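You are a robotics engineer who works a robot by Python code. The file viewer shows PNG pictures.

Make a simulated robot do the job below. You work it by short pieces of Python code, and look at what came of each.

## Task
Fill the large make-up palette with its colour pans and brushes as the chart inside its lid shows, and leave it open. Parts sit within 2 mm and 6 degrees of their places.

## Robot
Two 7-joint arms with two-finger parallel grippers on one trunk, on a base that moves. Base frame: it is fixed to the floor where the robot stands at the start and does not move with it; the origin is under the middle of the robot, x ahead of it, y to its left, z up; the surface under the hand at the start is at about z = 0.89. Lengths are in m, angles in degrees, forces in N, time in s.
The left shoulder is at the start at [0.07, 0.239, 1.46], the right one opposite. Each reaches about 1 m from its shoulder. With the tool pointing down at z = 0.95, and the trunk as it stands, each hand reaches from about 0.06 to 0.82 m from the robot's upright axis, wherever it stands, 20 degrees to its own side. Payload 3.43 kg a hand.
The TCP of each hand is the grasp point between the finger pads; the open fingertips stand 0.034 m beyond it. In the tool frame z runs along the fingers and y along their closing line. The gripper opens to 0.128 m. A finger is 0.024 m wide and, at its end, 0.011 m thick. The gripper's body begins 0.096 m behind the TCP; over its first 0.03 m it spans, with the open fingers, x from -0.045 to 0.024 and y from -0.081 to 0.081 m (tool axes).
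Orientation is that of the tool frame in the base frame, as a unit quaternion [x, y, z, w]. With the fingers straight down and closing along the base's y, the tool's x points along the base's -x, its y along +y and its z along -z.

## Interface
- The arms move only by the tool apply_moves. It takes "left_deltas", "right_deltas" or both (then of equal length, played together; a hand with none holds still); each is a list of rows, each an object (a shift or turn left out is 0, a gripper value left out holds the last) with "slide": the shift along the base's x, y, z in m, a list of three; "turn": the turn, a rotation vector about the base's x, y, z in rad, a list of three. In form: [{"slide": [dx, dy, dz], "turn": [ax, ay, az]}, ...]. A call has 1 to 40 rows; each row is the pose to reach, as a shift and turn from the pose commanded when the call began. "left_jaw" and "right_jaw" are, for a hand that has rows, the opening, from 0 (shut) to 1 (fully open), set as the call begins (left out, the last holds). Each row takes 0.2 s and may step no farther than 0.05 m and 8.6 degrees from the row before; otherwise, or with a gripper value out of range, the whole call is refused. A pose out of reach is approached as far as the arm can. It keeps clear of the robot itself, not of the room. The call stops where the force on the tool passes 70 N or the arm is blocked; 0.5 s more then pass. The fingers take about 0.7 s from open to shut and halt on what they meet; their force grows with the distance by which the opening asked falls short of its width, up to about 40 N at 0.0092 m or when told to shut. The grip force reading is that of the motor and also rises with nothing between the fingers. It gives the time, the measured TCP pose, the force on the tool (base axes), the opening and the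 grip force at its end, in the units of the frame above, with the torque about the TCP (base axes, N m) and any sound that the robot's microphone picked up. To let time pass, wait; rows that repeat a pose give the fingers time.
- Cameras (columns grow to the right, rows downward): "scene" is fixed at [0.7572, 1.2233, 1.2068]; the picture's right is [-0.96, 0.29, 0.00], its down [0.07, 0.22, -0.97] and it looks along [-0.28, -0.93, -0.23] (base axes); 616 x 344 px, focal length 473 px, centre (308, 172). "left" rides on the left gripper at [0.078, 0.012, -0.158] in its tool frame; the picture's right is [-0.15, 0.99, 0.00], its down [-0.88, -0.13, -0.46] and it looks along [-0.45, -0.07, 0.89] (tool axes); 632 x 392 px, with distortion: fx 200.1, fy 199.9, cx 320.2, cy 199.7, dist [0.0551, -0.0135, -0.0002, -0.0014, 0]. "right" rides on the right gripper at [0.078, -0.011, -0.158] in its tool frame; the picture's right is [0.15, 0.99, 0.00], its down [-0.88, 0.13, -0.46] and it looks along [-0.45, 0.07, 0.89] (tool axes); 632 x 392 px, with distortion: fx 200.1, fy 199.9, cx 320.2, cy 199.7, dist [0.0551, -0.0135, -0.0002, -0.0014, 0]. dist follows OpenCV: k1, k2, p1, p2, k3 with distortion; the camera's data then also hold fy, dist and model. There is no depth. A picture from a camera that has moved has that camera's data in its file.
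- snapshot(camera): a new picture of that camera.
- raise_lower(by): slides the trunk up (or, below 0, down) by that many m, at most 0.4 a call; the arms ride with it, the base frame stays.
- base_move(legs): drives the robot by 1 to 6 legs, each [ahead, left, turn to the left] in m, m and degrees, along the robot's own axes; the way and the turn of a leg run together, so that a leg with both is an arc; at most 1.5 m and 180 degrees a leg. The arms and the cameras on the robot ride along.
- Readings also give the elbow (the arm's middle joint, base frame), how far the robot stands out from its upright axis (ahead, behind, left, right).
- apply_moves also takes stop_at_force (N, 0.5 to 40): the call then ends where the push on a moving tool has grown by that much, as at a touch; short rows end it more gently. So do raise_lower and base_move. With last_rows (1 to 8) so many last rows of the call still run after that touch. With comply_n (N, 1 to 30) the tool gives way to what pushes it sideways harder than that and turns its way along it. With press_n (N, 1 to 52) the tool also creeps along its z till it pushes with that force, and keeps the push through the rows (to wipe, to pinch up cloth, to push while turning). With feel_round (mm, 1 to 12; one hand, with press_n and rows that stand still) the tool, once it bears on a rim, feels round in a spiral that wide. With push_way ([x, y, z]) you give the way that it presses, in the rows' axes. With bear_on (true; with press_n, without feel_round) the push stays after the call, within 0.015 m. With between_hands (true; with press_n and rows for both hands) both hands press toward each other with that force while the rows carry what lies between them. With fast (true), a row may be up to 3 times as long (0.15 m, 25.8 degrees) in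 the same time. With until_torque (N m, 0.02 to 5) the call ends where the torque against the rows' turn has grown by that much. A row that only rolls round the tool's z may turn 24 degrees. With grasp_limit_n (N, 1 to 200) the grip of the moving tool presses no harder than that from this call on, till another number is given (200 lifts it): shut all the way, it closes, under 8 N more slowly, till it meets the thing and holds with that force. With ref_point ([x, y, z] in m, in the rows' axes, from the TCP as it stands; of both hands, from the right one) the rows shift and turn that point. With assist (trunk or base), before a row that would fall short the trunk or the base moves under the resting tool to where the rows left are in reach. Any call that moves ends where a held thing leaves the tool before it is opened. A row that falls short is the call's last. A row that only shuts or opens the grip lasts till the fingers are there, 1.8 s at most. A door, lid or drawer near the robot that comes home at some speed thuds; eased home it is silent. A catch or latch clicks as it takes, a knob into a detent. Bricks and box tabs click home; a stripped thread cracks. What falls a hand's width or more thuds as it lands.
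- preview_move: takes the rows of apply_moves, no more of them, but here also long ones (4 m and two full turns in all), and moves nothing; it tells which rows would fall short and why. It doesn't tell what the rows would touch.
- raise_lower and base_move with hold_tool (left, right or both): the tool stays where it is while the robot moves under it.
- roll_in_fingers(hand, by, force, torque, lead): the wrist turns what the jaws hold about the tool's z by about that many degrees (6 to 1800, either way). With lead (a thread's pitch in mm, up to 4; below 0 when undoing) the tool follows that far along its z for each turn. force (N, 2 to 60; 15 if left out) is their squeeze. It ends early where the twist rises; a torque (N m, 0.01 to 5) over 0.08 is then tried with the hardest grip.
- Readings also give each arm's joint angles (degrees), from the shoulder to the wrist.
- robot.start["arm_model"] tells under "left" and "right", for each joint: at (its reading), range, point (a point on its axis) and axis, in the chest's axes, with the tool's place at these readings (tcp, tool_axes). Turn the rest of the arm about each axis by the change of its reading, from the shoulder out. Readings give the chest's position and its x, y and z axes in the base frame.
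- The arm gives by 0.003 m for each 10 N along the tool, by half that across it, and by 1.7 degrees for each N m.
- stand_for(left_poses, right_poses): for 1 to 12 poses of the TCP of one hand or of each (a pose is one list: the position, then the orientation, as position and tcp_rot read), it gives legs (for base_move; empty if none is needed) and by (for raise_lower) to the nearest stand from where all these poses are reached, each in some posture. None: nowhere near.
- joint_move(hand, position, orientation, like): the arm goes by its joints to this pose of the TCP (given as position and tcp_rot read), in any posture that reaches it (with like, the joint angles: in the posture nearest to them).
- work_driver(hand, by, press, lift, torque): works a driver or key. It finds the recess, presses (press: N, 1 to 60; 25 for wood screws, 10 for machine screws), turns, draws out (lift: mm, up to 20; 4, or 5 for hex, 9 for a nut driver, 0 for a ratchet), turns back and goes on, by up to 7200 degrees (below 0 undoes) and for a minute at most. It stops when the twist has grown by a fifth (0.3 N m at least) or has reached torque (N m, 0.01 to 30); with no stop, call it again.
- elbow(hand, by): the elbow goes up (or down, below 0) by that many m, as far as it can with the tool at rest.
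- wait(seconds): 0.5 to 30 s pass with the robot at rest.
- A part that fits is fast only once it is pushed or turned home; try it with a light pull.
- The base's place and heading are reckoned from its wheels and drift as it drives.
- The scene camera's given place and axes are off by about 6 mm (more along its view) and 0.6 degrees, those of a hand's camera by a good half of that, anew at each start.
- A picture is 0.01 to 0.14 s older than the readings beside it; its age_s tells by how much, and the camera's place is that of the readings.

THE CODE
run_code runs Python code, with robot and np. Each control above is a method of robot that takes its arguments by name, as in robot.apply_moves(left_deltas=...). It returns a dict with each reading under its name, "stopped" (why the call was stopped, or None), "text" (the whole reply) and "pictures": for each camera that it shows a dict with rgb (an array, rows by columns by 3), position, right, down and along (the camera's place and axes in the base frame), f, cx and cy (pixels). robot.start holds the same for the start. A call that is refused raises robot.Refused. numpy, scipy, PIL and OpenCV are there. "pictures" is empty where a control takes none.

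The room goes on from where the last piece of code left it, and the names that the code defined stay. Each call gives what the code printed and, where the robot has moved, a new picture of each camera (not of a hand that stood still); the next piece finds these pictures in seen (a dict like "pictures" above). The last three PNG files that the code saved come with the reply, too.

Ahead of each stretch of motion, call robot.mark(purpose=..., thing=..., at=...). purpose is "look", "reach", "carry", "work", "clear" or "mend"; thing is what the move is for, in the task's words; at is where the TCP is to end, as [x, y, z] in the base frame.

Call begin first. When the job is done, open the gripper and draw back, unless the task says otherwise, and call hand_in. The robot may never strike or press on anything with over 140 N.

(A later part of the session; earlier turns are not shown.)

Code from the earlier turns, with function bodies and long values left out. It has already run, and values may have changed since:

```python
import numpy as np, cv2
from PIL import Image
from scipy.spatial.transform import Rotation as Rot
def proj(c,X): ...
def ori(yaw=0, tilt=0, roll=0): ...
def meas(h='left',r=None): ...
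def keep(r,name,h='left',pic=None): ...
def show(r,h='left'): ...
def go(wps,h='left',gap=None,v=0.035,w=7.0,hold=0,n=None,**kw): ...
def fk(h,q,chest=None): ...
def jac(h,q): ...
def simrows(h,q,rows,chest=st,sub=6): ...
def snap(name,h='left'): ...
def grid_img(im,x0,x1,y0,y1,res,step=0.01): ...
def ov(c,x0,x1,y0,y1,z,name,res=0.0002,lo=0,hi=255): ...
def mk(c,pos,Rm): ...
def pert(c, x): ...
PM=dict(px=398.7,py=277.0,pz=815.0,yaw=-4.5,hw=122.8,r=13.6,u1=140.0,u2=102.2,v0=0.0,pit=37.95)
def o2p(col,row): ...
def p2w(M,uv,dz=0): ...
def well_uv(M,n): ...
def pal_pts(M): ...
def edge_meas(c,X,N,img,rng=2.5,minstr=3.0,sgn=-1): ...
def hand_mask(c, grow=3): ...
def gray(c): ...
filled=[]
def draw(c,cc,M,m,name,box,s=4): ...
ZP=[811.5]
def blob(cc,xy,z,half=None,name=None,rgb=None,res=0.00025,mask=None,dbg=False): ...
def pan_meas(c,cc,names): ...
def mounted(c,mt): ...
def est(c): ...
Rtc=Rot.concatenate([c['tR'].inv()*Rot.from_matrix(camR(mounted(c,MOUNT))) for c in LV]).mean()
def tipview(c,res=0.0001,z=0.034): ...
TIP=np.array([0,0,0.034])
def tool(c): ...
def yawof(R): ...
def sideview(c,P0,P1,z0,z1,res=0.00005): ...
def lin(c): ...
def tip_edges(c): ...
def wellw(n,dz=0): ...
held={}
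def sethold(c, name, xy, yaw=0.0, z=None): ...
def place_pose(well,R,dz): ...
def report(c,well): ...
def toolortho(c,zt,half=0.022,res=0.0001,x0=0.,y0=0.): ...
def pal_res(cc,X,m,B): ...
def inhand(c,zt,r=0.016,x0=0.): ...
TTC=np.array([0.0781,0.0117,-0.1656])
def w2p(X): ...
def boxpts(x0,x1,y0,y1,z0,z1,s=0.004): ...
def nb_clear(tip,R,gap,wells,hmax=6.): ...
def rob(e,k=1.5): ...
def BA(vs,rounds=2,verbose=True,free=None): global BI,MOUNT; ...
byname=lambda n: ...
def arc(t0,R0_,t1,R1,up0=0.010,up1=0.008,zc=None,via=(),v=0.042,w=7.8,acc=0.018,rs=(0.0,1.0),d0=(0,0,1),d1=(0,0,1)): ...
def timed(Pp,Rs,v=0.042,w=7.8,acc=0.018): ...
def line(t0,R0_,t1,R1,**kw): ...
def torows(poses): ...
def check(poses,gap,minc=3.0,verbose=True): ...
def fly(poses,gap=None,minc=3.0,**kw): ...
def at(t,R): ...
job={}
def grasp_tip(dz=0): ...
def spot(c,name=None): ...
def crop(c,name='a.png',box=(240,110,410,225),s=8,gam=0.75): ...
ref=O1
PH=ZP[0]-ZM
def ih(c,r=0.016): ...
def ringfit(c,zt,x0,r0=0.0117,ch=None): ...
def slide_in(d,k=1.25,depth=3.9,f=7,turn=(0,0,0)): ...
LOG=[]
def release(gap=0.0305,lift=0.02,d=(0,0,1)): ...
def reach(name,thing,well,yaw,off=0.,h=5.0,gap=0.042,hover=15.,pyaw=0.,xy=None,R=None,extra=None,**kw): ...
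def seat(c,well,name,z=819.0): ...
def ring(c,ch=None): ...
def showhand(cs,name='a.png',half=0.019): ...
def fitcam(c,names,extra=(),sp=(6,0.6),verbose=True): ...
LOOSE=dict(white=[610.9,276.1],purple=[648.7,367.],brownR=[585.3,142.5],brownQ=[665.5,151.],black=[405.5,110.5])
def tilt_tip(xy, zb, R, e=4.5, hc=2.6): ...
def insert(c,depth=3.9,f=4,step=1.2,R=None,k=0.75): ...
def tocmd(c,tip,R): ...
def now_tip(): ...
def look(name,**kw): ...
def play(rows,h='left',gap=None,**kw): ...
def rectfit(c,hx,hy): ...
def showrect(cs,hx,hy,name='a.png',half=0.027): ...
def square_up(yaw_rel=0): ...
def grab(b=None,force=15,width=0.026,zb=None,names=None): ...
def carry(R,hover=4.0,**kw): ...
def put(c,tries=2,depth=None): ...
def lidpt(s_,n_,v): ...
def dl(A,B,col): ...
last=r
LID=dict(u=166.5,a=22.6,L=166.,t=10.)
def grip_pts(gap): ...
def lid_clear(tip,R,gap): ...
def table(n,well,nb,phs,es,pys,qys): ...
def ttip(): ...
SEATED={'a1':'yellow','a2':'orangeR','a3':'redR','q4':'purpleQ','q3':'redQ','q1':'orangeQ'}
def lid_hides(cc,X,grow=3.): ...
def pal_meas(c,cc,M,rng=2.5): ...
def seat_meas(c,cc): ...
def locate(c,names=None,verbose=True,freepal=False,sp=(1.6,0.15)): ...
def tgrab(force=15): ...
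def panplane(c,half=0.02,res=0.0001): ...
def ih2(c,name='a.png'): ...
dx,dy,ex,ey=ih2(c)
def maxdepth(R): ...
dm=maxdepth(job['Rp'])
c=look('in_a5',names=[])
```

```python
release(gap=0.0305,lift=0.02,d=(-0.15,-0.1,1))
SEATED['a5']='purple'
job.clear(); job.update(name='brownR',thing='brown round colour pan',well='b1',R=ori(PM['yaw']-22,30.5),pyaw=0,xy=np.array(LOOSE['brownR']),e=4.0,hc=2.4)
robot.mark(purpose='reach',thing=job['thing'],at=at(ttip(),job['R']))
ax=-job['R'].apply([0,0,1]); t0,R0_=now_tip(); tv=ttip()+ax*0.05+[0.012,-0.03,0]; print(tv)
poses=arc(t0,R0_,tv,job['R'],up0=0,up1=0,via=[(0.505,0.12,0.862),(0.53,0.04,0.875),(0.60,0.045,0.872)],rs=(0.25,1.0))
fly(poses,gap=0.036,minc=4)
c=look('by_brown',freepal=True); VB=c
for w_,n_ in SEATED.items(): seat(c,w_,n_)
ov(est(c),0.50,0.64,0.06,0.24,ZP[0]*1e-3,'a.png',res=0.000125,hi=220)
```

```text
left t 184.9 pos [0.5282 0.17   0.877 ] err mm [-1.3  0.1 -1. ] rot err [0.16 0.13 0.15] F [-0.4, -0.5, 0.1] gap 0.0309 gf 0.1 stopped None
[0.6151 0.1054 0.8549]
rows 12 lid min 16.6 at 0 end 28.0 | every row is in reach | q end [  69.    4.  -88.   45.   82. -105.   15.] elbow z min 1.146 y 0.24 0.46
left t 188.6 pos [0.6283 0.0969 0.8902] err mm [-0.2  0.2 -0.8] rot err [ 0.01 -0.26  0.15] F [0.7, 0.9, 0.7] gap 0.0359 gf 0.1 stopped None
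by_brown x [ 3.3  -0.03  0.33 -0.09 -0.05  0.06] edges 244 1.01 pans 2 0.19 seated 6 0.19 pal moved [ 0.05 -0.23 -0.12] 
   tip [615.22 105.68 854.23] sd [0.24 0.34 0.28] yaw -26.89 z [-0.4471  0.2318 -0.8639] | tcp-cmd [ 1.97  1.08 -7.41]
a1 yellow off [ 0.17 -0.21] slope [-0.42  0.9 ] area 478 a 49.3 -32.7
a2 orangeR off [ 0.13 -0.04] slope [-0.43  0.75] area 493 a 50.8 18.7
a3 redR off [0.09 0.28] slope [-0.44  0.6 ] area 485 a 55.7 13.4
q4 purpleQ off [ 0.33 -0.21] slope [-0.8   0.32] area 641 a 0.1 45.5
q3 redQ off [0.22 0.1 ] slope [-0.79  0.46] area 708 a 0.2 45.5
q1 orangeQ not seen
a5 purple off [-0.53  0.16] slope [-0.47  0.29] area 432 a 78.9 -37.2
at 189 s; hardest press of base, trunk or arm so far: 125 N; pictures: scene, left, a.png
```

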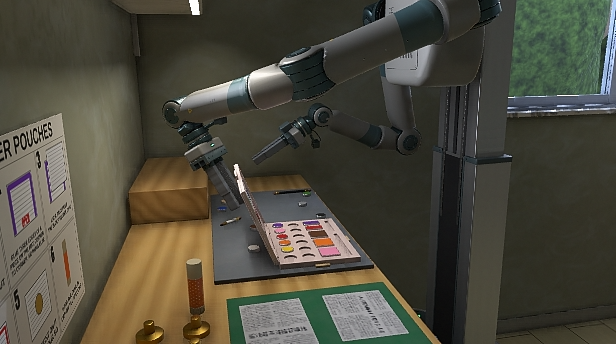

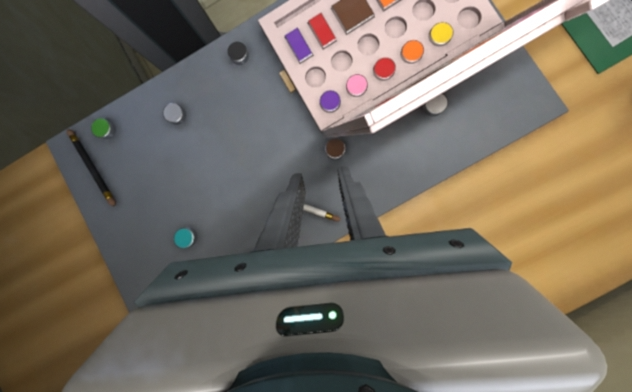

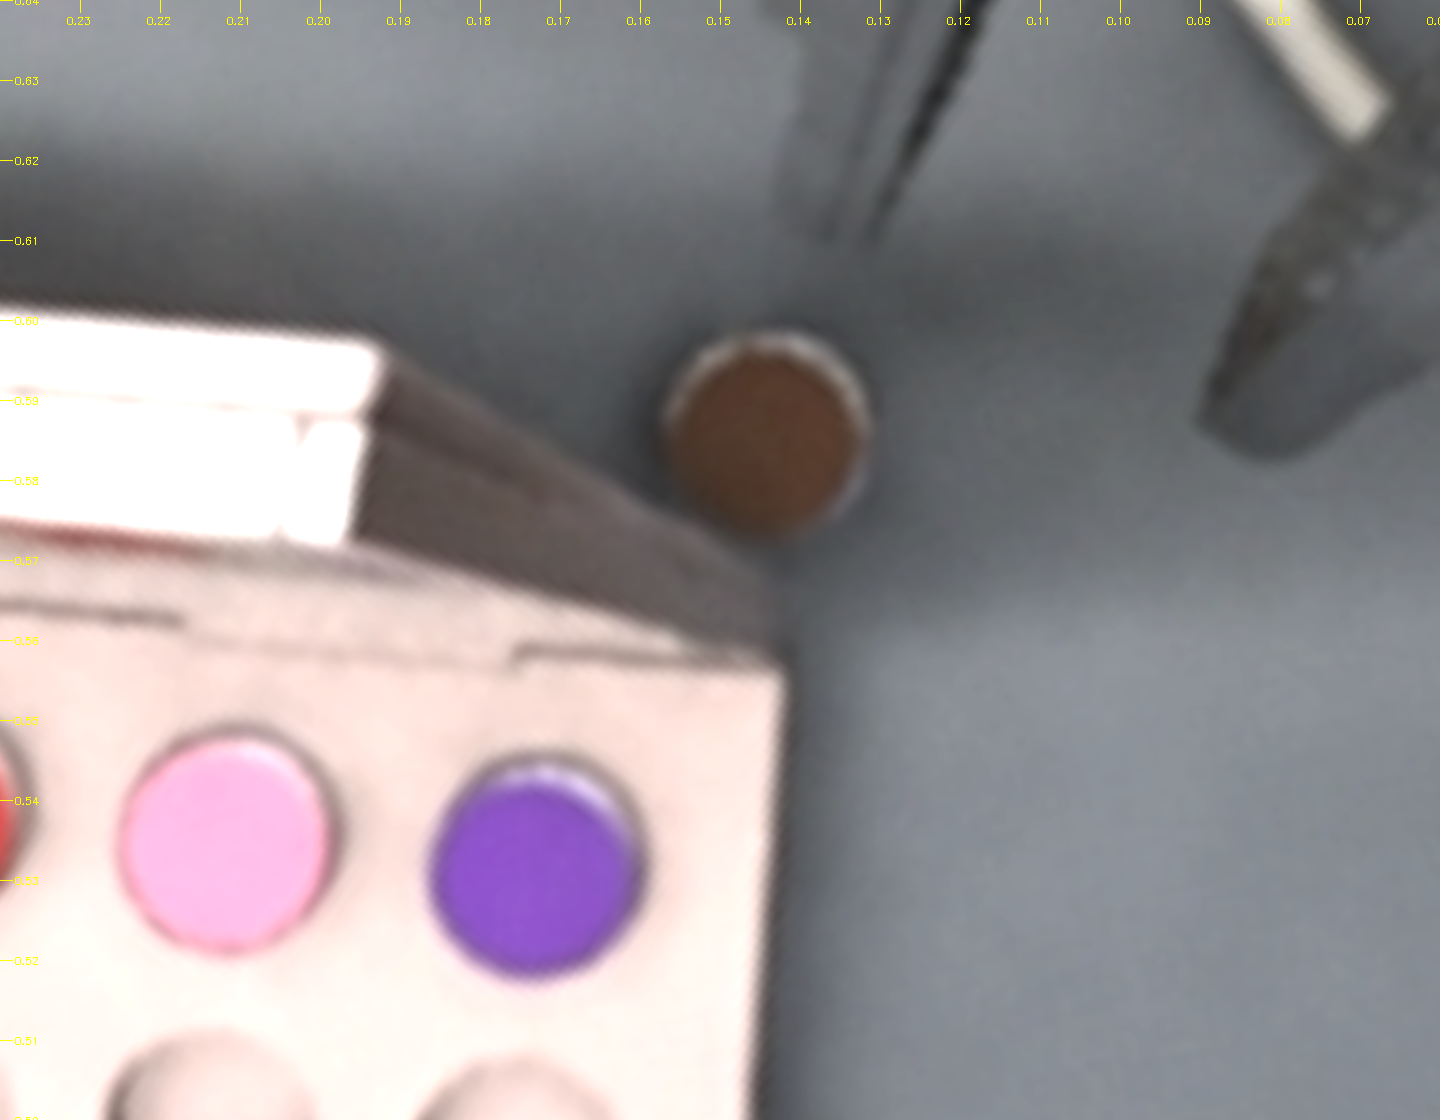

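```python
ov(est(c),0.58,0.64,0.245,0.305,ZP[0]*1e-3,'b.png',res=0.0001,hi=220)
job.update(xy=np.array([585.5,144.0]),e=3.7,hc=2.3)
t0,R0_=now_tip()
fly(arc(t0,R0_,ttip()+ax*0.014,job['R'],up0=0,up1=0.006,d1=ax,via=[ttip()+ax*0.036+[0.002,-0.003,0]],v=0.03),minc=4)
c=look('over_brown',names=[]); print(np.round((tool(c)[0]-ttip()-ax*0.014)*1e3,2))
g=tgrab(force=16); crop(g)
```

```text
rows 4 lid min 7.8 at 3 end 7.8 | every row is in reach | q end [  65.   12.  -87.   56.   80. -103.   19.] elbow z min 1.165 y 0.25 0.29
left t 189.8 pos [0.5987 0.1346 0.8594] err mm [-0.7 -0.4 -1.1] rot err [ 0.04 -0.34  0.1 ] F [0.3, -0.2, 0.1] gap 0.0359 gf 0.0 stopped None
over_brown x [ 3.69 -0.52  0.08  0.05  0.03  0.08] edges 294 1.01 pans 0  seated 6 0.27  
   tip [586.03 143.   823.41] sd [0.12 0.08 0.29] yaw -26.88 z [-0.4479  0.2314 -0.8636] | tcp-cmd [ 1.89  0.17 -7.68]
[ 0.12 -0.79 -0.34]
rows 3 lid min 5.8 at 2 end 5.8 | every row is in reach | q end [  65.   12.  -89.   57.   81. -102.   20.] elbow z min 1.162 y 0.29 0.3
left t 191.0 pos [0.5934 0.1392 0.8486] err mm [ 0.3  0.1 -0.1] rot err [ 0.07 -0.4   0.06] F [0.4, -0.6, 0.2] gap 0.0359 gf 0.0 stopped None
at_brownR x [ 3.17 -0.7   0.38  0.08  0.02  0.13] edges 285 1.1 pans 0  seated 6 0.29  
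   tip [579.66 147.89 811.43] sd [0.12 0.07 0.27] yaw -26.87 z [-0.4486  0.2312 -0.8633] | tcp-cmd [ 1.81  0.96 -7.89]
off [ 0.09  0.91 -0.26]
left t 191.9 pos [0.5938 0.1395 0.8485] err mm [ 0.7  0.4 -0.2] rot err [ 0.24 -0.18  0.02] F [-0.5, 0.3, -0.4] gap 0.0249 gf 14.2 stopped None
grip_brownR x [ 3.6  -1.64 -0.41 -0.05  0.04  0.03] edges 285 1.03 pans 0  seated 6 0.28  
   tip [579.94 148.13 811.5 ] sd [0.12 0.07 0.27] yaw -26.85 z [-0.45    0.2311 -0.8626] | tcp-cmd [ 2.14  1.21 -7.85]
held [-10.04  -1.2    3.61]
at 192 s; hardest press of base, trunk or arm so far: 125 N; pictures: scene, left, b.png, a.png
```

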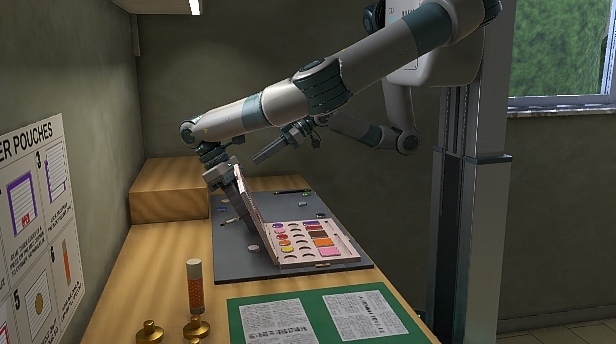

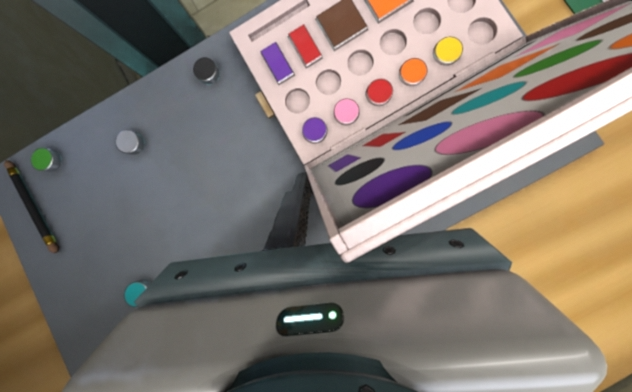

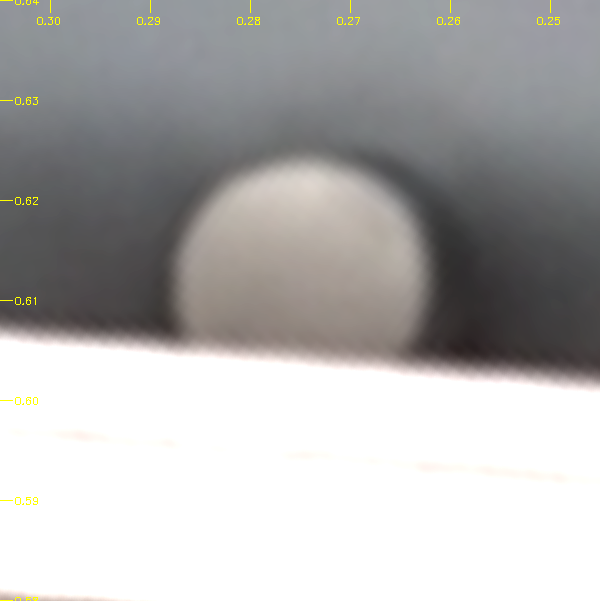

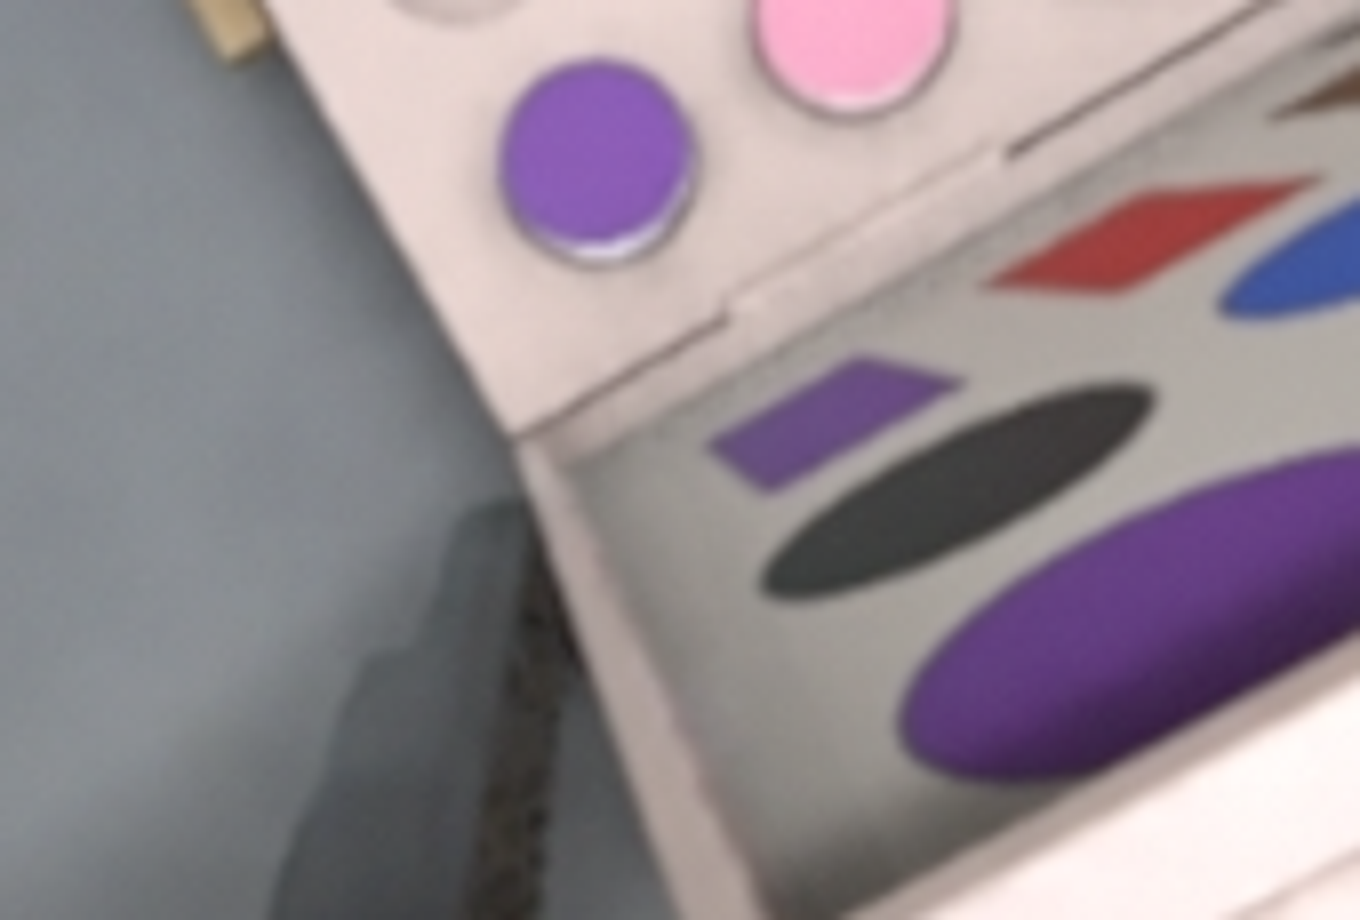

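```python
LOOSE['white']=[611.6,275.0]
Rp=ori(PM['yaw'],28.0); tp=place_pose('b1',Rp,-2); print('place lid',lid_clear(tp,Rp,0.0305),'nb',nb_clear(tp,Rp,0.0305,filled,4.6),maxdepth(Rp))
t0,_=now_tip()
c=carry(Rp,up0=0.015,d0=ax,up1=0.008,via=[t0+ax*0.035+[0.002,-0.01,0],(0.585,0.055,0.85),(0.50,0.045,0.85),(0.455,0.14,0.85),(0.48,0.30,0.848),(0.503,0.326,0.845)],rs=(0.2,0.8),v=0.036,minc=3)
dx,dy,ex,ey=ih2(c)
```

```text
place lid 5.766839309064473 nb 20.31976776834695 2.266425617242198
rows 16 lid min 0.6 at 0 end 8.1 | every row is in reach | q end [ 59.  43. -81.  83.  85. -98.  35.] elbow z min 1.146 y 0.24 0.51
Traceback (most recent call last):
  File "code87", line 5, in <module>
    c=carry(Rp,up0=0.015,d0=ax,up1=0.008,via=[t0+ax*0.035+[0.002,-0.01,0],(0.585,0.055,0.85),(0.50,0.045,0.85),(0.455,0.14,0.85),(0.48,0.30,0.848),(0.503,0.326,0.845)],rs=(0.2,0.8),v=0.036,minc=3)
  File "code56", line 14, in carry
    r=fly(arc(t0,R0_,place_pose(job['well'],R,hover),R,**kw),minc=minc)
  File "code38", line 44, in fly
    if not ok: raise RuntimeError('path not clear')
               ^^^^^^^^^^^^^^^^^^^^^^^^^^^^^^^^^^^^
RuntimeError: path not clear
at 192 s; hardest press of base, trunk or arm so far: 125 N; pictures: scene
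```

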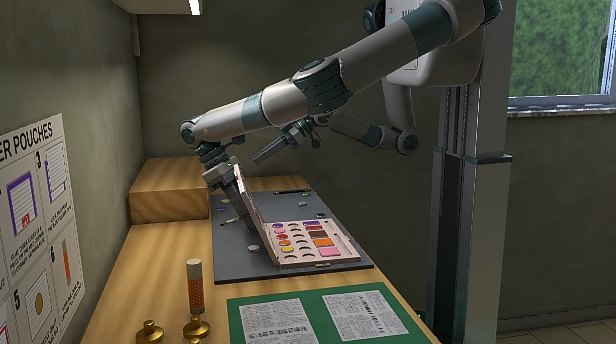

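```python
kw=dict(up0=0.015,d0=ax,up1=0.008,via=[t0+ax*0.035+[0.002,-0.01,0],(0.585,0.055,0.85),(0.50,0.045,0.85),(0.455,0.14,0.85),(0.48,0.30,0.848),(0.503,0.326,0.845)],rs=(0.2,0.8),v=0.036)
t0,R0_=now_tip(); poses=arc(t0,R0_,place_pose('b1',Rp,4),Rp,**kw)
cl=[lid_clear(t0,R0_,0.025)]+[lid_clear(t,R,0.025) for t,R in poses]; print(np.round(cl,1))
if min(cl[1:])>cl[0] and min(cl[2:])>3:
    c=carry(Rp,minc=0,**kw); dx,dy,ex,ey=ih2(c)
```

```text
[-0.4  1.6  9.4 20.6 36.  43.1 47.4 32.7 36.1 32.1 37.4 39.1 36.  32.3 24.4 11.   8.1]
rows 16 lid min 0.6 at 0 end 8.1 | every row is in reach | q end [ 59.  43. -81.  83.  85. -98.  35.] elbow z min 1.146 y 0.24 0.51
left t 196.1 pos [0.5137 0.3241 0.8641] err mm [-1.8 -0.1 -0.5] rot err [ 0.41 -0.    0.07] F [0.2, -0.3, -0.3] gap 0.0249 gf 13.5 stopped None
hover_b1 x [ 3.27 -1.39 -1.06  0.25  0.18 -0.11] edges 377 1.07 pans 0  seated 4 0.31  
   tip [499.96 326.07 826.88] sd [0.06 0.06 0.17] yaw -4.93 z [-0.4727  0.0486 -0.8799] | tcp-cmd [ 0.48  0.22 -7.75]
  part - well mm [-1.87 -0.62  4.15] up [-0.0357 -0.0025  0.9994] yaw-pal 26.7
in hand shift 0.83 -0.02 radii 11.56 11.59
at 196 s; hardest press of base, trunk or arm so far: 125 N; pictures: scene, left, a.png
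```

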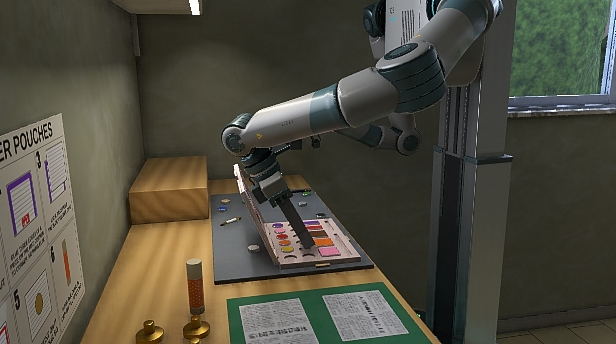

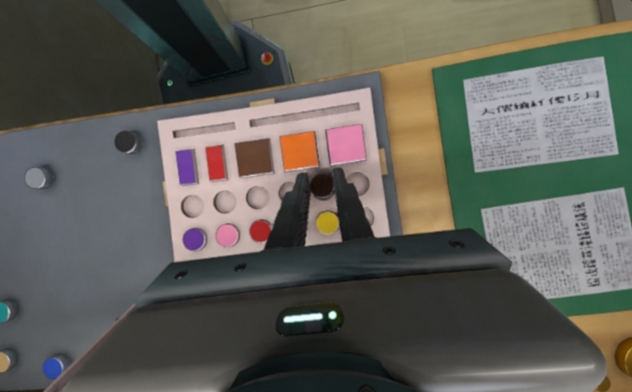

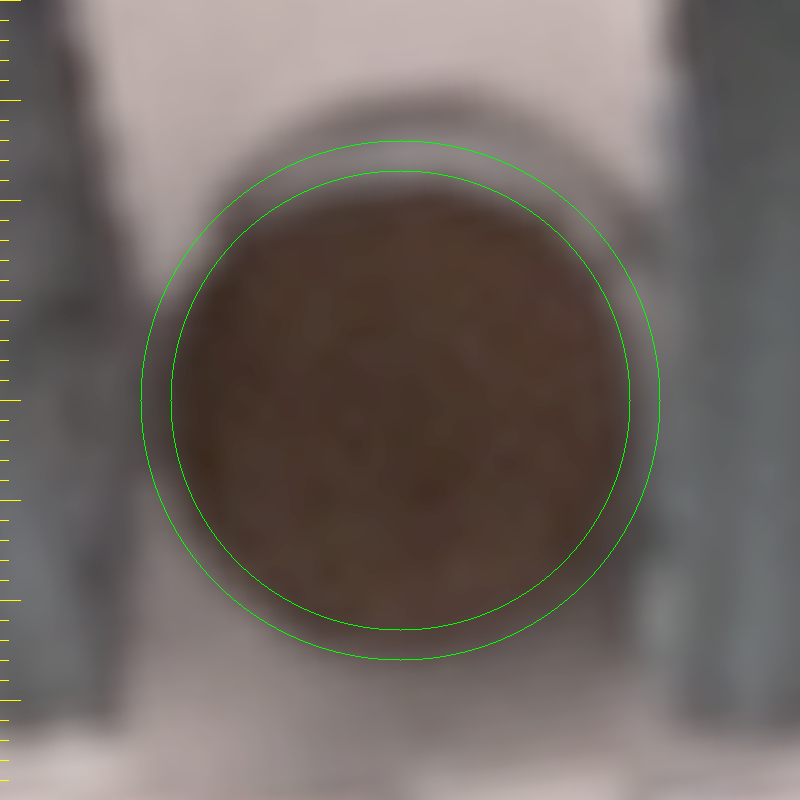

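```python
held['o']+=ex*0.0007; report(c,'b1'); dm=maxdepth(job['Rp']); print(dm)
c=insert(c,depth=dm,k=0.9); ih2(c); crop(c,'b.png')
```

```text
part - well mm [-2.56 -0.56  4.12] up [-0.0357 -0.0025  0.9994] yaw-pal 26.7
2.2956015549883073
left t 197.7 pos [0.5166 0.3256 0.8582] err mm [-1.1  0.5  0. ] rot err [ 0.28 -0.29  0.1 ] F [-1.1, 0.5, 1.3] gap 0.0249 gf 13.9 stopped None
in_b1 x [ 3.   -1.3  -0.36  0.2   0.19  0.02] edges 383 1.35 pans 0  seated 4 0.33  
   tip [502.68 326.33 820.75] sd [0.06 0.06 0.17] yaw -4.96 z [-0.4672  0.0471 -0.8829] | tcp-cmd [ 0.92 -0.34 -7.43]
  part - well mm [ 0.21 -0.31 -1.97] up [-0.0418 -0.0004  0.9991] yaw-pal 26.66
in hand shift 0.03 0.02 radii 11.52 11.67
at 198 s; hardest press of base, trunk or arm so far: 125 N; pictures: scene, left, a.png, b.png
```

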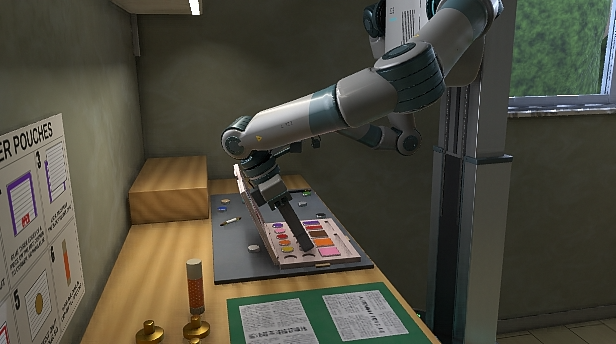

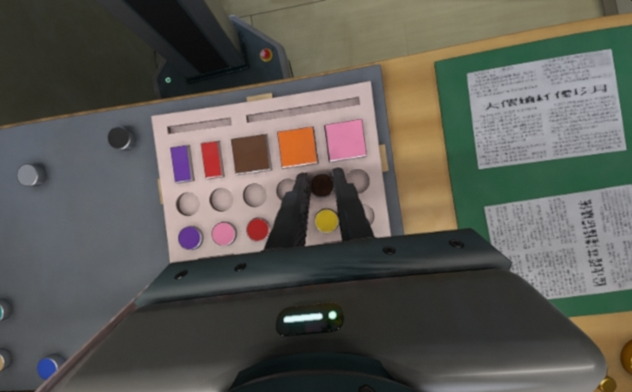

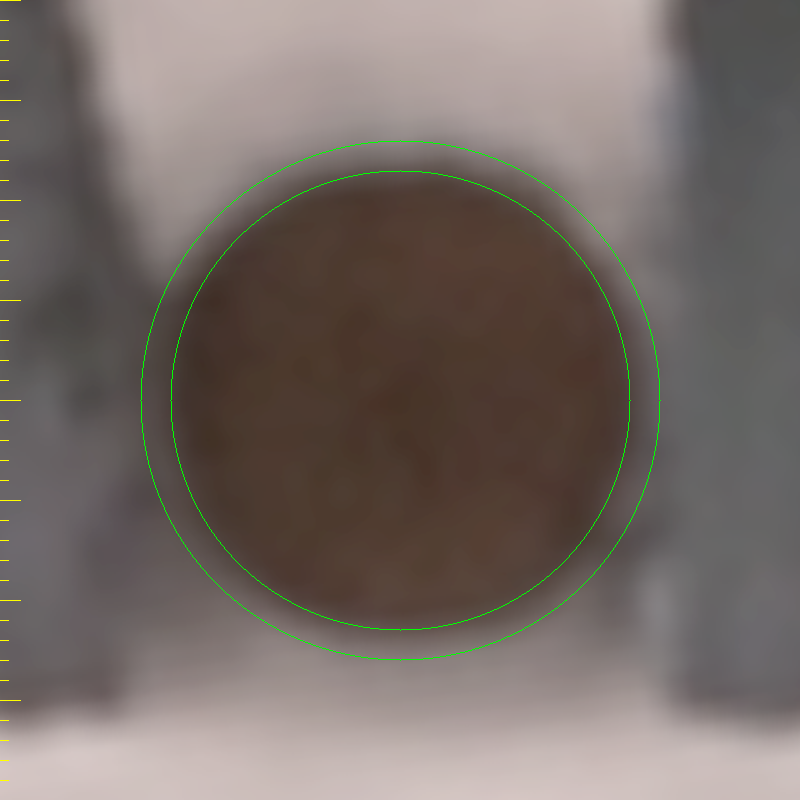

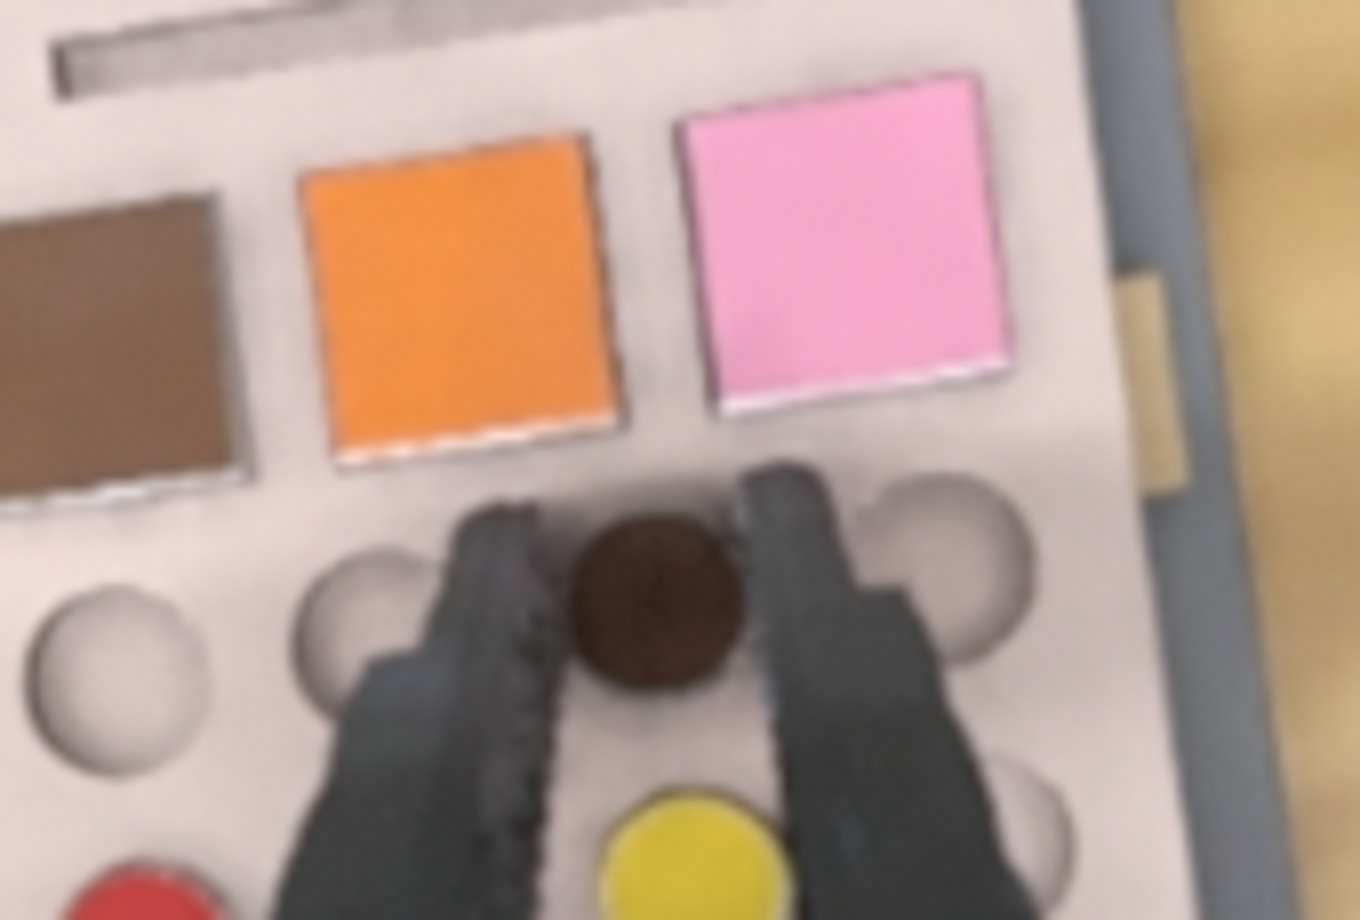

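```python
release(gap=0.032,lift=0.02,d=(-0.1,0,1))
job.clear(); job.update(name='white',thing='white round colour pan',well='a0',R=ori(PM['yaw'],26.0),pyaw=0,xy=np.array(LOOSE['white']),e=4.0,hc=2.4)
robot.mark(purpose='reach',thing=job['thing'],at=at(ttip(),job['R']))
ax=-job['R'].apply([0,0,1]); t0,R0_=now_tip()
poses=arc(t0,R0_,ttip()+ax*0.014,job['R'],up0=0,up1=0.008,d1=ax,via=[(0.495,0.38,0.87),(0.53,0.445,0.885),(0.62,0.45,0.885),(0.66,0.39,0.878),ttip()+ax*0.06+[0.012,0.012,0]],v=0.04)
print(np.round([lid_clear(t,R,0.036) for t,R in poses],1))
fly(poses,gap=0.036,minc=4)
c=look('over_white',names=[]); print(np.round((tool(c)[0]-ttip()-ax*0.014)*1e3,2))
for w_,n_ in list(SEATED.items())+[('b1','brownR')]: seat(c,w_,n_)
ov(est(c),0.46,0.60,0.22,0.40,0.819,'a.png',res=0.000125)
```

```text
left t 199.7 pos [0.5141 0.3251 0.8772] err mm [-1.6  0.  -1. ] rot err [ 0.28 -0.29  0.1 ] F [0.0, -1.0, -0.1] gap 0.032 gf 0.0 stopped None
[18.9 29.2 32.3 22.8 21.2 23.8  8.8 20.6 27.7 27.1 21.4  9.8  9.2]
rows 13 lid min 8.8 at 6 end 9.2 | every row is in reach | q end [ 66.  27. -86.  56.  87. -96.  25.] elbow z min 1.181 y 0.39 0.55
left t 202.7 pos [0.6252 0.2734 0.8603] err mm [ 0.3 -0.7 -1.2] rot err [ 0.14 -0.18  0.26] F [0.0, 0.5, -0.5] gap 0.0358 gf 0.1 stopped None
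over_white x [ 2.42 -0.07 -0.01 -0.07  0.03 -0.  ] edges 287 0.84 pans 0  seated 7 0.23  
   tip [611.74 274.98 823.17] sd [0.06 0.08 0.17] yaw -4.74 z [-0.4357  0.0358 -0.8994] | tcp-cmd [ 1.66 -0.39 -7.78]
[ 0.78 -0.08 -0.37]
a1 yellow off [ 0.2  -0.28] slope [-0.38  0.17] area 476 a 76.8 -40.1
a2 orangeR off [ 0.16 -0.15] slope [-0.39 -0.  ] area 480 a 91.1 -10.2
a3 redR off [0.11 0.16] slope [-0.41 -0.17] area 482 a -71.7 31.9
q4 purpleQ off [0.39 0.07] slope [-0.82 -0.49] area 648 a -0.2 44.6
q3 redQ off [0.31 0.31] slope [-0.8  -0.33] area 708 a -0.1 45.3
q1 orangeQ off [-0.02 -0.15] slope [-0.77  0.11] area 1475 a 90.8 -0.1
a5 purple off [-0.49  0.15] slope [-0.44 -0.52] area 433 a -57.4 -6.7
b1 brownR not seen
at 203 s; hardest press of base, trunk or arm so far: 125 N; pictures: scene, left, a.png
```

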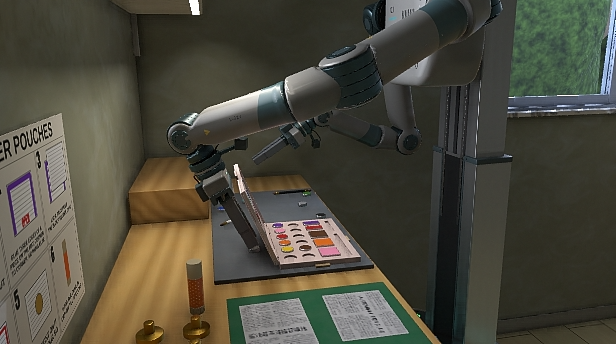

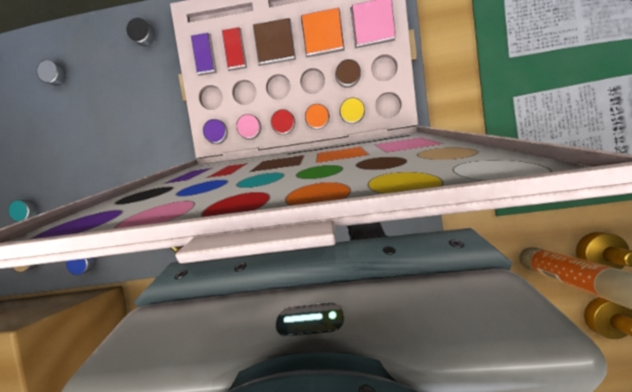

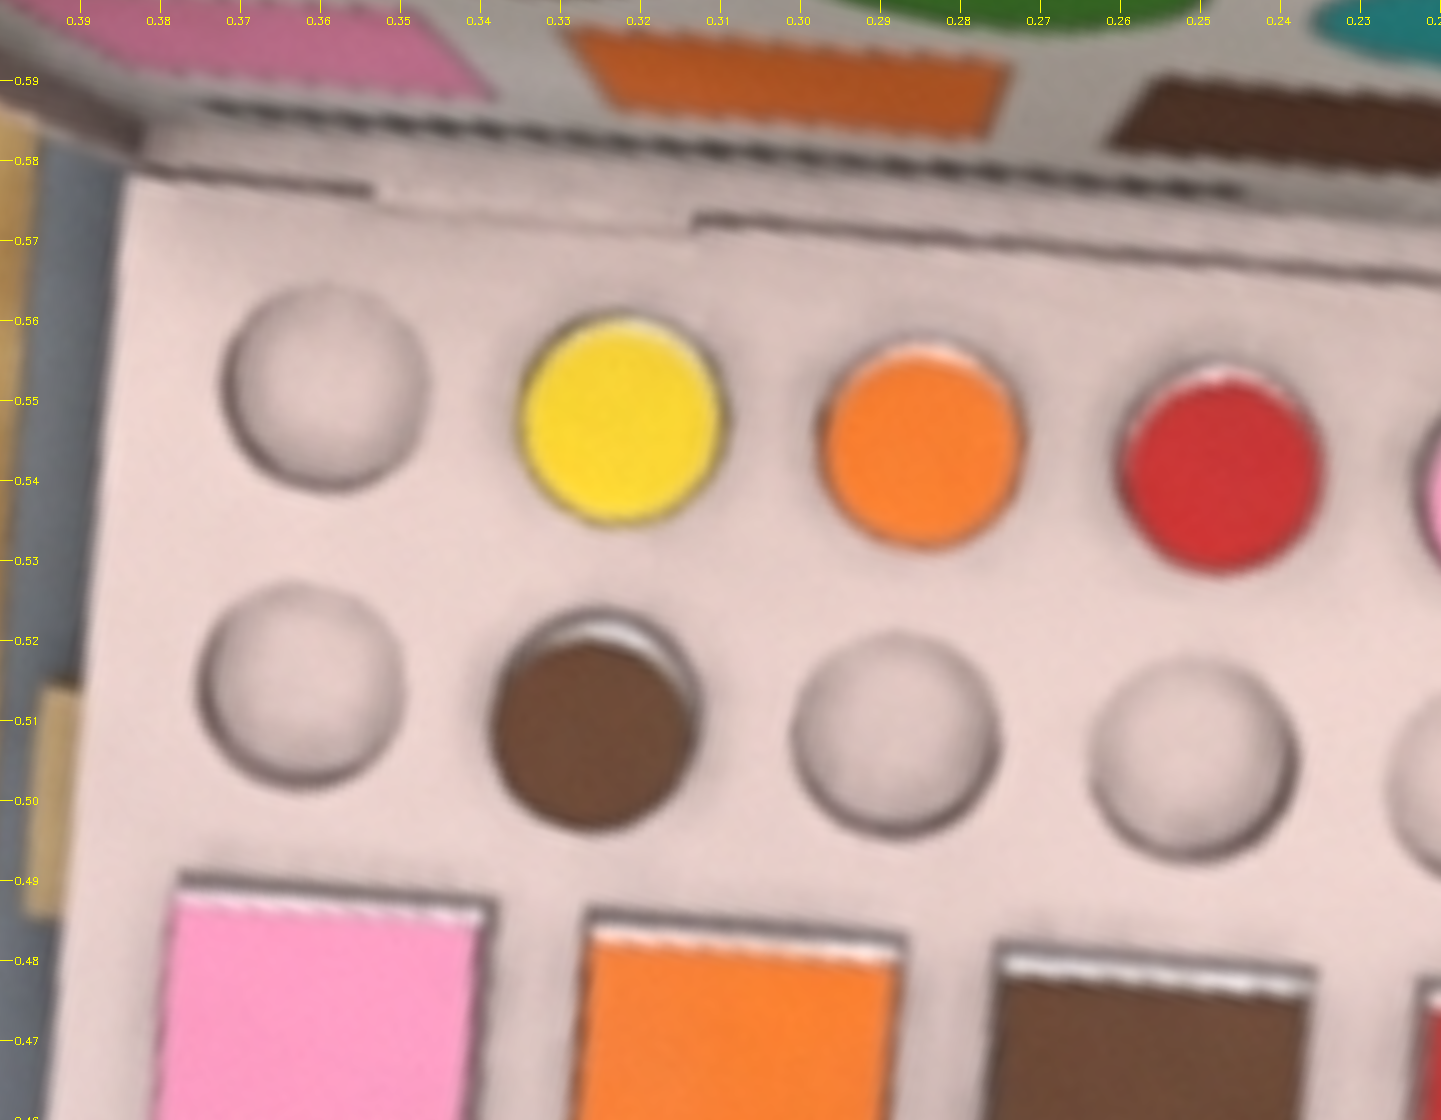

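```python
print(LID)
Image.fromarray(ref['rgb']).resize((1264,784)).save('a.png')
```

```text
{'u': 166.5, 'a': 22.6, 'L': 166.0, 't': 10.0}
at 203 s; hardest press of base, trunk or arm so far: 125 N; pictures: a.png
```

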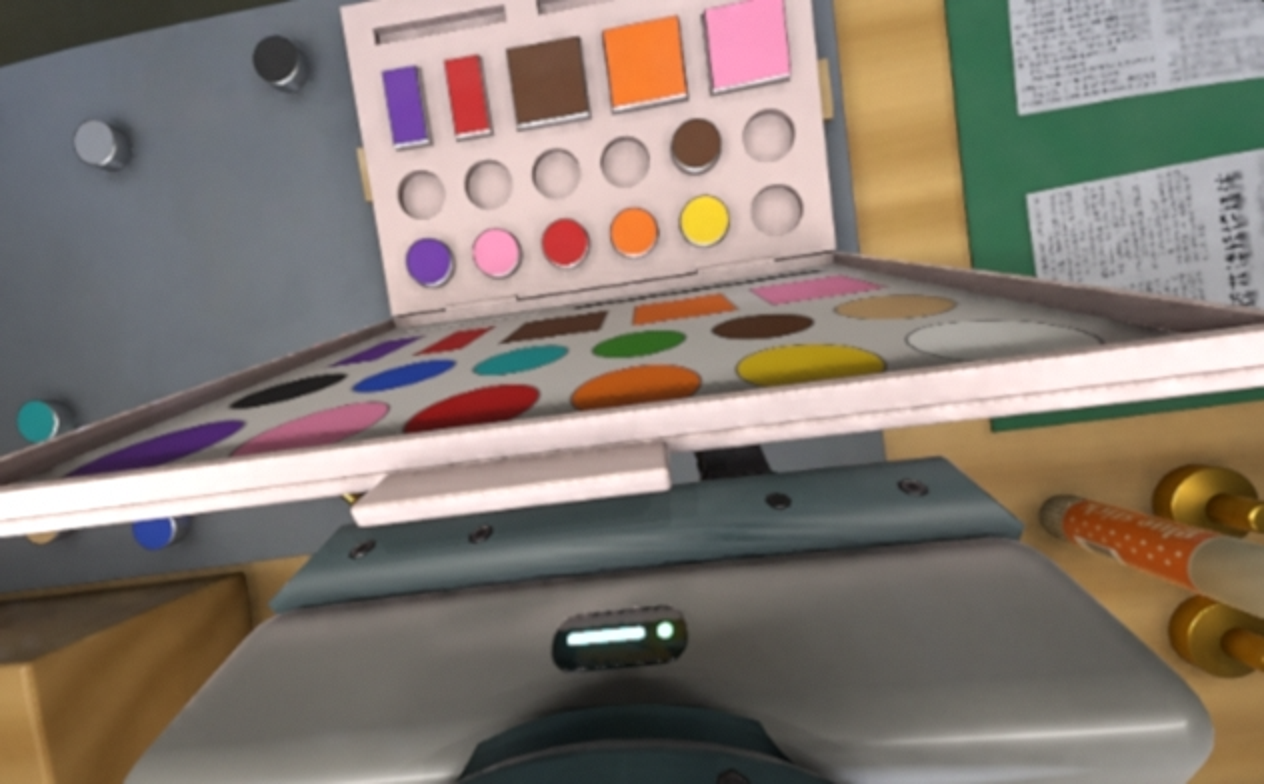

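```python
t0,R0_=now_tip(); print(np.round(t0*1e3,1),np.round(ttip()*1e3,1),lid_clear(t0,R0_,0.036),lid_clear(ttip(),job['R'],0.036), ax)
g=tgrab(force=16)
print(last['left_finger_gap'],held['o'])
```

```text
[611.7 275.  823.2] [604.8 275.6 811. ] 10.016570041830711 8.68162928980928 [ 0.4368 -0.0366  0.8988]
rows 3 lid min 8.7 at 2 end 8.7 | every row is in reach | q end [ 65.  27. -86.  57.  86. -95.  25.] elbow z min 1.178 y 0.4 0.4
left t 203.9 pos [0.6195 0.275  0.8489] err mm [ 1.5  0.3 -0.4] rot err [ 0.14 -0.19  0.27] F [0.4, 0.5, 0.2] gap 0.0358 gf 0.0 stopped None
at_white x [ 2.87 -0.51 -0.46  0.03  0.07  0.1 ] edges 273 0.87 pans 0  seated 7 0.25  
   tip [605.13 275.76 810.62] sd [0.06 0.07 0.15] yaw -4.75 z [-0.4355  0.0355 -0.8995] | tcp-cmd [ 1.91 -0.15 -8.1 ]
off [ 0.3   0.2  -0.34]
left t 204.9 pos [0.6195 0.2748 0.8493] err mm [1.5 0.1 0. ] rot err [ 0.11 -0.19  0.16] F [-0.4, -0.1, 0.1] gap 0.0248 gf 15.4 stopped None
grip_white x [2.76 0.01 0.01 0.1  0.02 0.11] edges 274 0.94 pans 0  seated 7 0.26  
   tip [605.14 275.42 810.94] sd [0.06 0.07 0.15] yaw -4.78 z [-0.4379  0.0355 -0.8983] | tcp-cmd [ 2.   -0.5  -7.81]
held [-9.17  0.13  4.02]
0.0248 [-0.0092 -0.0001  0.004 ]
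at 205 s; hardest press of base, trunk or arm so far: 125 N; pictures: scene, left
```

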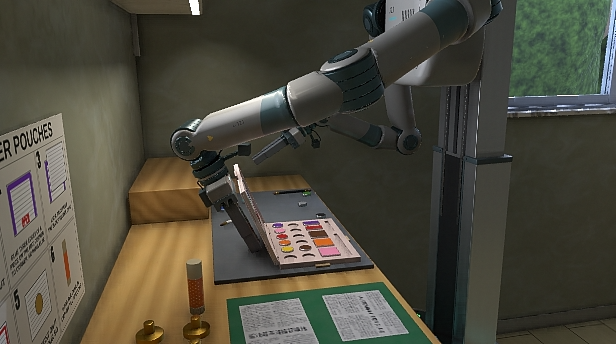

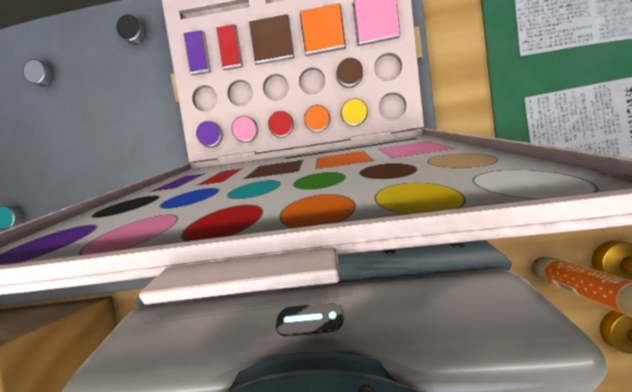

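```python
print([ (round(l['r']['left_finger_gap']*1e3,1),l['kw'].get('grasp_limit_n')) for l in LOG if 'grasp_limit_n' in l['kw']])
for tilt in (24,26,28):
  for y in list(range(-130,-225,-5)):
    R=ori(PM['yaw']+y,tilt); t=place_pose('a0',R,-2.5)
    lc=lid_clear(t,R,0.030); nb=nb_clear(t,R,0.030,filled)
    if min(lc,nb)>0.8: print(tilt,y,round(lc,1),round(nb,1),round(maxdepth(R),1))
```

```text
[(25.0, 15), (24.7, 15), (39.5, 15), (39.4, 22), (19.0, 20), (39.2, 22), (38.9, 20), (39.3, 22), (25.0, 15), (24.9, 16), (24.8, 16)]
24 -150 1.1 1.1 2.5
26 -150 1.7 0.8 2.4
28 -145 1.2 2.0 2.2
28 -215 1.4 2.5 2.2
at 205 s; hardest press of base, trunk or arm so far: 125 N; pictures: none, as the robot has not moved
```

```python
res=[]
for tilt in (25,26,27,28):
  for y in list(range(-140,-225,-2)):
    R=ori(PM['yaw']+y,tilt); t=place_pose('a0',R,-2.2)
    lc=lid_clear(t,R,0.0295); nb=nb_clear(t,R,0.0295,filled); lc2=lid_clear(t+[0,0,0.006],R,0.0255)
    if min(lc,nb)>1.0: print(tilt,y,round(lc,1),round(lc2,1),round(nb,1),round(maxdepth(R),1))
```

```text
25 -148 1.2 4.5 1.8 2.4
25 -150 1.6 4.8 1.1 2.4
25 -212 1.3 4.6 1.1 2.4
26 -146 1.1 4.4 2.4 2.4
26 -148 1.5 4.7 1.6 2.4
26 -212 1.6 4.9 1.2 2.4
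26 -214 1.2 4.6 2.0 2.4
27 -146 1.4 4.7 2.2 2.3
27 -148 1.8 5.0 1.5 2.3
27 -212 1.9 5.2 1.4 2.3
27 -214 1.5 4.8 2.1 2.3
27 -216 1.2 4.5 2.9 2.3
28 -144 1.3 4.7 2.9 2.2
28 -146 1.6 5.0 2.1 2.2
28 -148 2.1 5.3 1.4 2.2
28 -210 2.6 5.9 1.6 2.2
28 -212 2.2 5.5 2.3 2.2
28 -214 1.8 5.1 3.1 2.2
28 -216 1.4 4.8 3.8 2.2
28 -218 1.1 4.5 4.7 2.2
at 205 s; hardest press of base, trunk or arm so far: 125 N; pictures: none, as the robot has not moved
```

```python
Rp=ori(PM['yaw']-147.5,26.5); t0,R0_=now_tip(); t1=place_pose('a0',Rp,4.0); print(t0,t1)
axp=-Rp.apply([0,0,1])
def prof(poses,gap):
    t0,R0_=now_tip(); pp=[(t0,R0_)]+list(poses); cl=[]
    for (a,Ra),(b,Rb) in zip(pp[:-1],pp[1:]):
        cl.append(min(lid_clear(a+(b-a)*u,Rot.from_rotvec(u*(Rb*Ra.inv()).as_rotvec())*Ra,gap) for u in (0.33,0.66,1)))
    return np.round(cl).astype(int).tolist()
for via,rs in [([t0+ax*0.06+[0,0.01,0],(0.655,0.39,0.882),(0.61,0.45,0.888),(0.53,0.435,0.885),(0.51,0.38,0.86)],(0.42,0.97)),
               ([t0+ax*0.06+[0,0.01,0],(0.655,0.39,0.882),(0.61,0.45,0.888),(0.54,0.43,0.885),(0.525,0.375,0.855)],(0.35,0.97)),
               ([t0+ax*0.06+[0,0.01,0],(0.66,0.39,0.885),(0.62,0.45,0.895),(0.54,0.44,0.89),(0.525,0.375,0.855)],(0.2,0.95)),
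               ]:
    P_=arc(t0,R0_,t1,Rp,up0=0.012,up1=0.006,d0=ax,via=via,rs=rs)
    check(P_,0.026); print(prof(P_,0.026))
```

```text
[0.6052 0.2754 0.8109] [0.5557 0.3635 0.8265]
rows 26 lid min 1.1 at 5 end 4.8 | every row is in reach | q end [  72.   55. -113.  116.   34.  -68.  -70.] elbow z min 1.183 y 0.4 0.58
[9, 9, 14, 18, 14, 1, 3, 3, 3, 11, 15, 15, 14, 18, 23, 26, 37, 51, 54, 56, 54, 50, 41, 28, 12, 5]
rows 25 lid min -5.0 at 8 end 4.8 | every row is in reach | q end [  72.   55. -113.  116.   34.  -68.  -70.] elbow z min 1.183 y 0.4 0.58
[9, 9, 14, 18, 15, 5, -5, -5, -5, -3, 6, 15, 15, 15, 23, 23, 32, 41, 43, 43, 41, 38, 28, 12, 5]
rows 24 lid min -5.0 at 8 end 4.8 | every row is in reach | q end [  72.   55. -113.  116.   34.  -68.  -70.] elbow z min 1.183 y 0.4 0.59
[9, 9, 15, 18, 15, 10, 3, -5, -5, -5, -4, 8, 12, 14, 22, 30, 38, 46, 48, 45, 42, 33, 12, 5]
at 205 s; hardest press of base, trunk or arm so far: 125 N; pictures: scene
```

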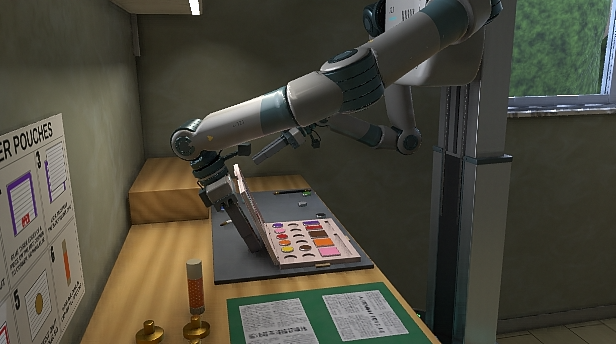

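```python
for via,rs in [([t0+ax*0.06+[0,0.01,0],(0.665,0.39,0.882),(0.64,0.455,0.888),(0.55,0.455,0.885),(0.52,0.38,0.855)],(0.42,0.97)),
               ([t0+ax*0.055+[0.005,0.015,0],(0.668,0.39,0.882),(0.64,0.455,0.89),(0.55,0.455,0.888),(0.525,0.375,0.855)],(0.46,0.97)),
               ([t0+ax*0.055+[0.005,0.015,0],(0.67,0.39,0.885),(0.645,0.46,0.893),(0.55,0.46,0.89),(0.525,0.375,0.855)],(0.40,0.97)),
               ]:
    P_=arc(t0,R0_,t1,Rp,up0=0.012,up1=0.006,d0=ax,via=via,rs=rs)
    check(P_,0.026); print(prof(P_,0.026))
    G=np.vstack([t+R.apply(grip_pts(0.026)) for t,R in P_]); m=G[:,2]<0.90; print('glue dist',np.linalg.norm(G[m,:2]-[0.744,0.479],axis=1).min().round(3),'max x',G[:,0].max().round(3),'max z',G[:,2].max().round(3))
```

```text
rows 26 lid min 4.8 at 25 end 4.8 | every row is in reach | q end [  72.   55. -113.  116.   34.  -68.  -70.] elbow z min 1.183 y 0.4 0.58
[9, 9, 15, 22, 26, 18, 17, 20, 14, 11, 15, 14, 14, 13, 18, 20, 24, 36, 45, 44, 44, 42, 39, 28, 12, 5]
glue dist 0.078 max x 0.826 max z 1.173
rows 27 lid min 4.8 at 26 end 4.8 | every row is in reach | q end [  72.   55. -113.  116.   34.  -68.  -70.] elbow z min 1.183 y 0.4 0.58
[9, 10, 16, 25, 28, 20, 21, 24, 18, 15, 17, 17, 16, 15, 16, 21, 22, 28, 40, 42, 42, 39, 38, 35, 27, 11, 5]
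glue dist 0.077 max x 0.829 max z 1.175
rows 26 lid min 4.8 at 25 end 4.8 | every row is in reach | q end [  72.   55. -113.  116.   34.  -68.  -70.] elbow z min 1.183 y 0.4 0.58
[9, 10, 17, 25, 29, 21, 20, 23, 19, 16, 17, 19, 19, 18, 20, 24, 26, 36, 45, 44, 42, 39, 37, 29, 12, 5]
glue dist 0.073 max x 0.831 max z 1.178
at 205 s; hardest press of base, trunk or arm so far: 125 N; pictures: scene
```

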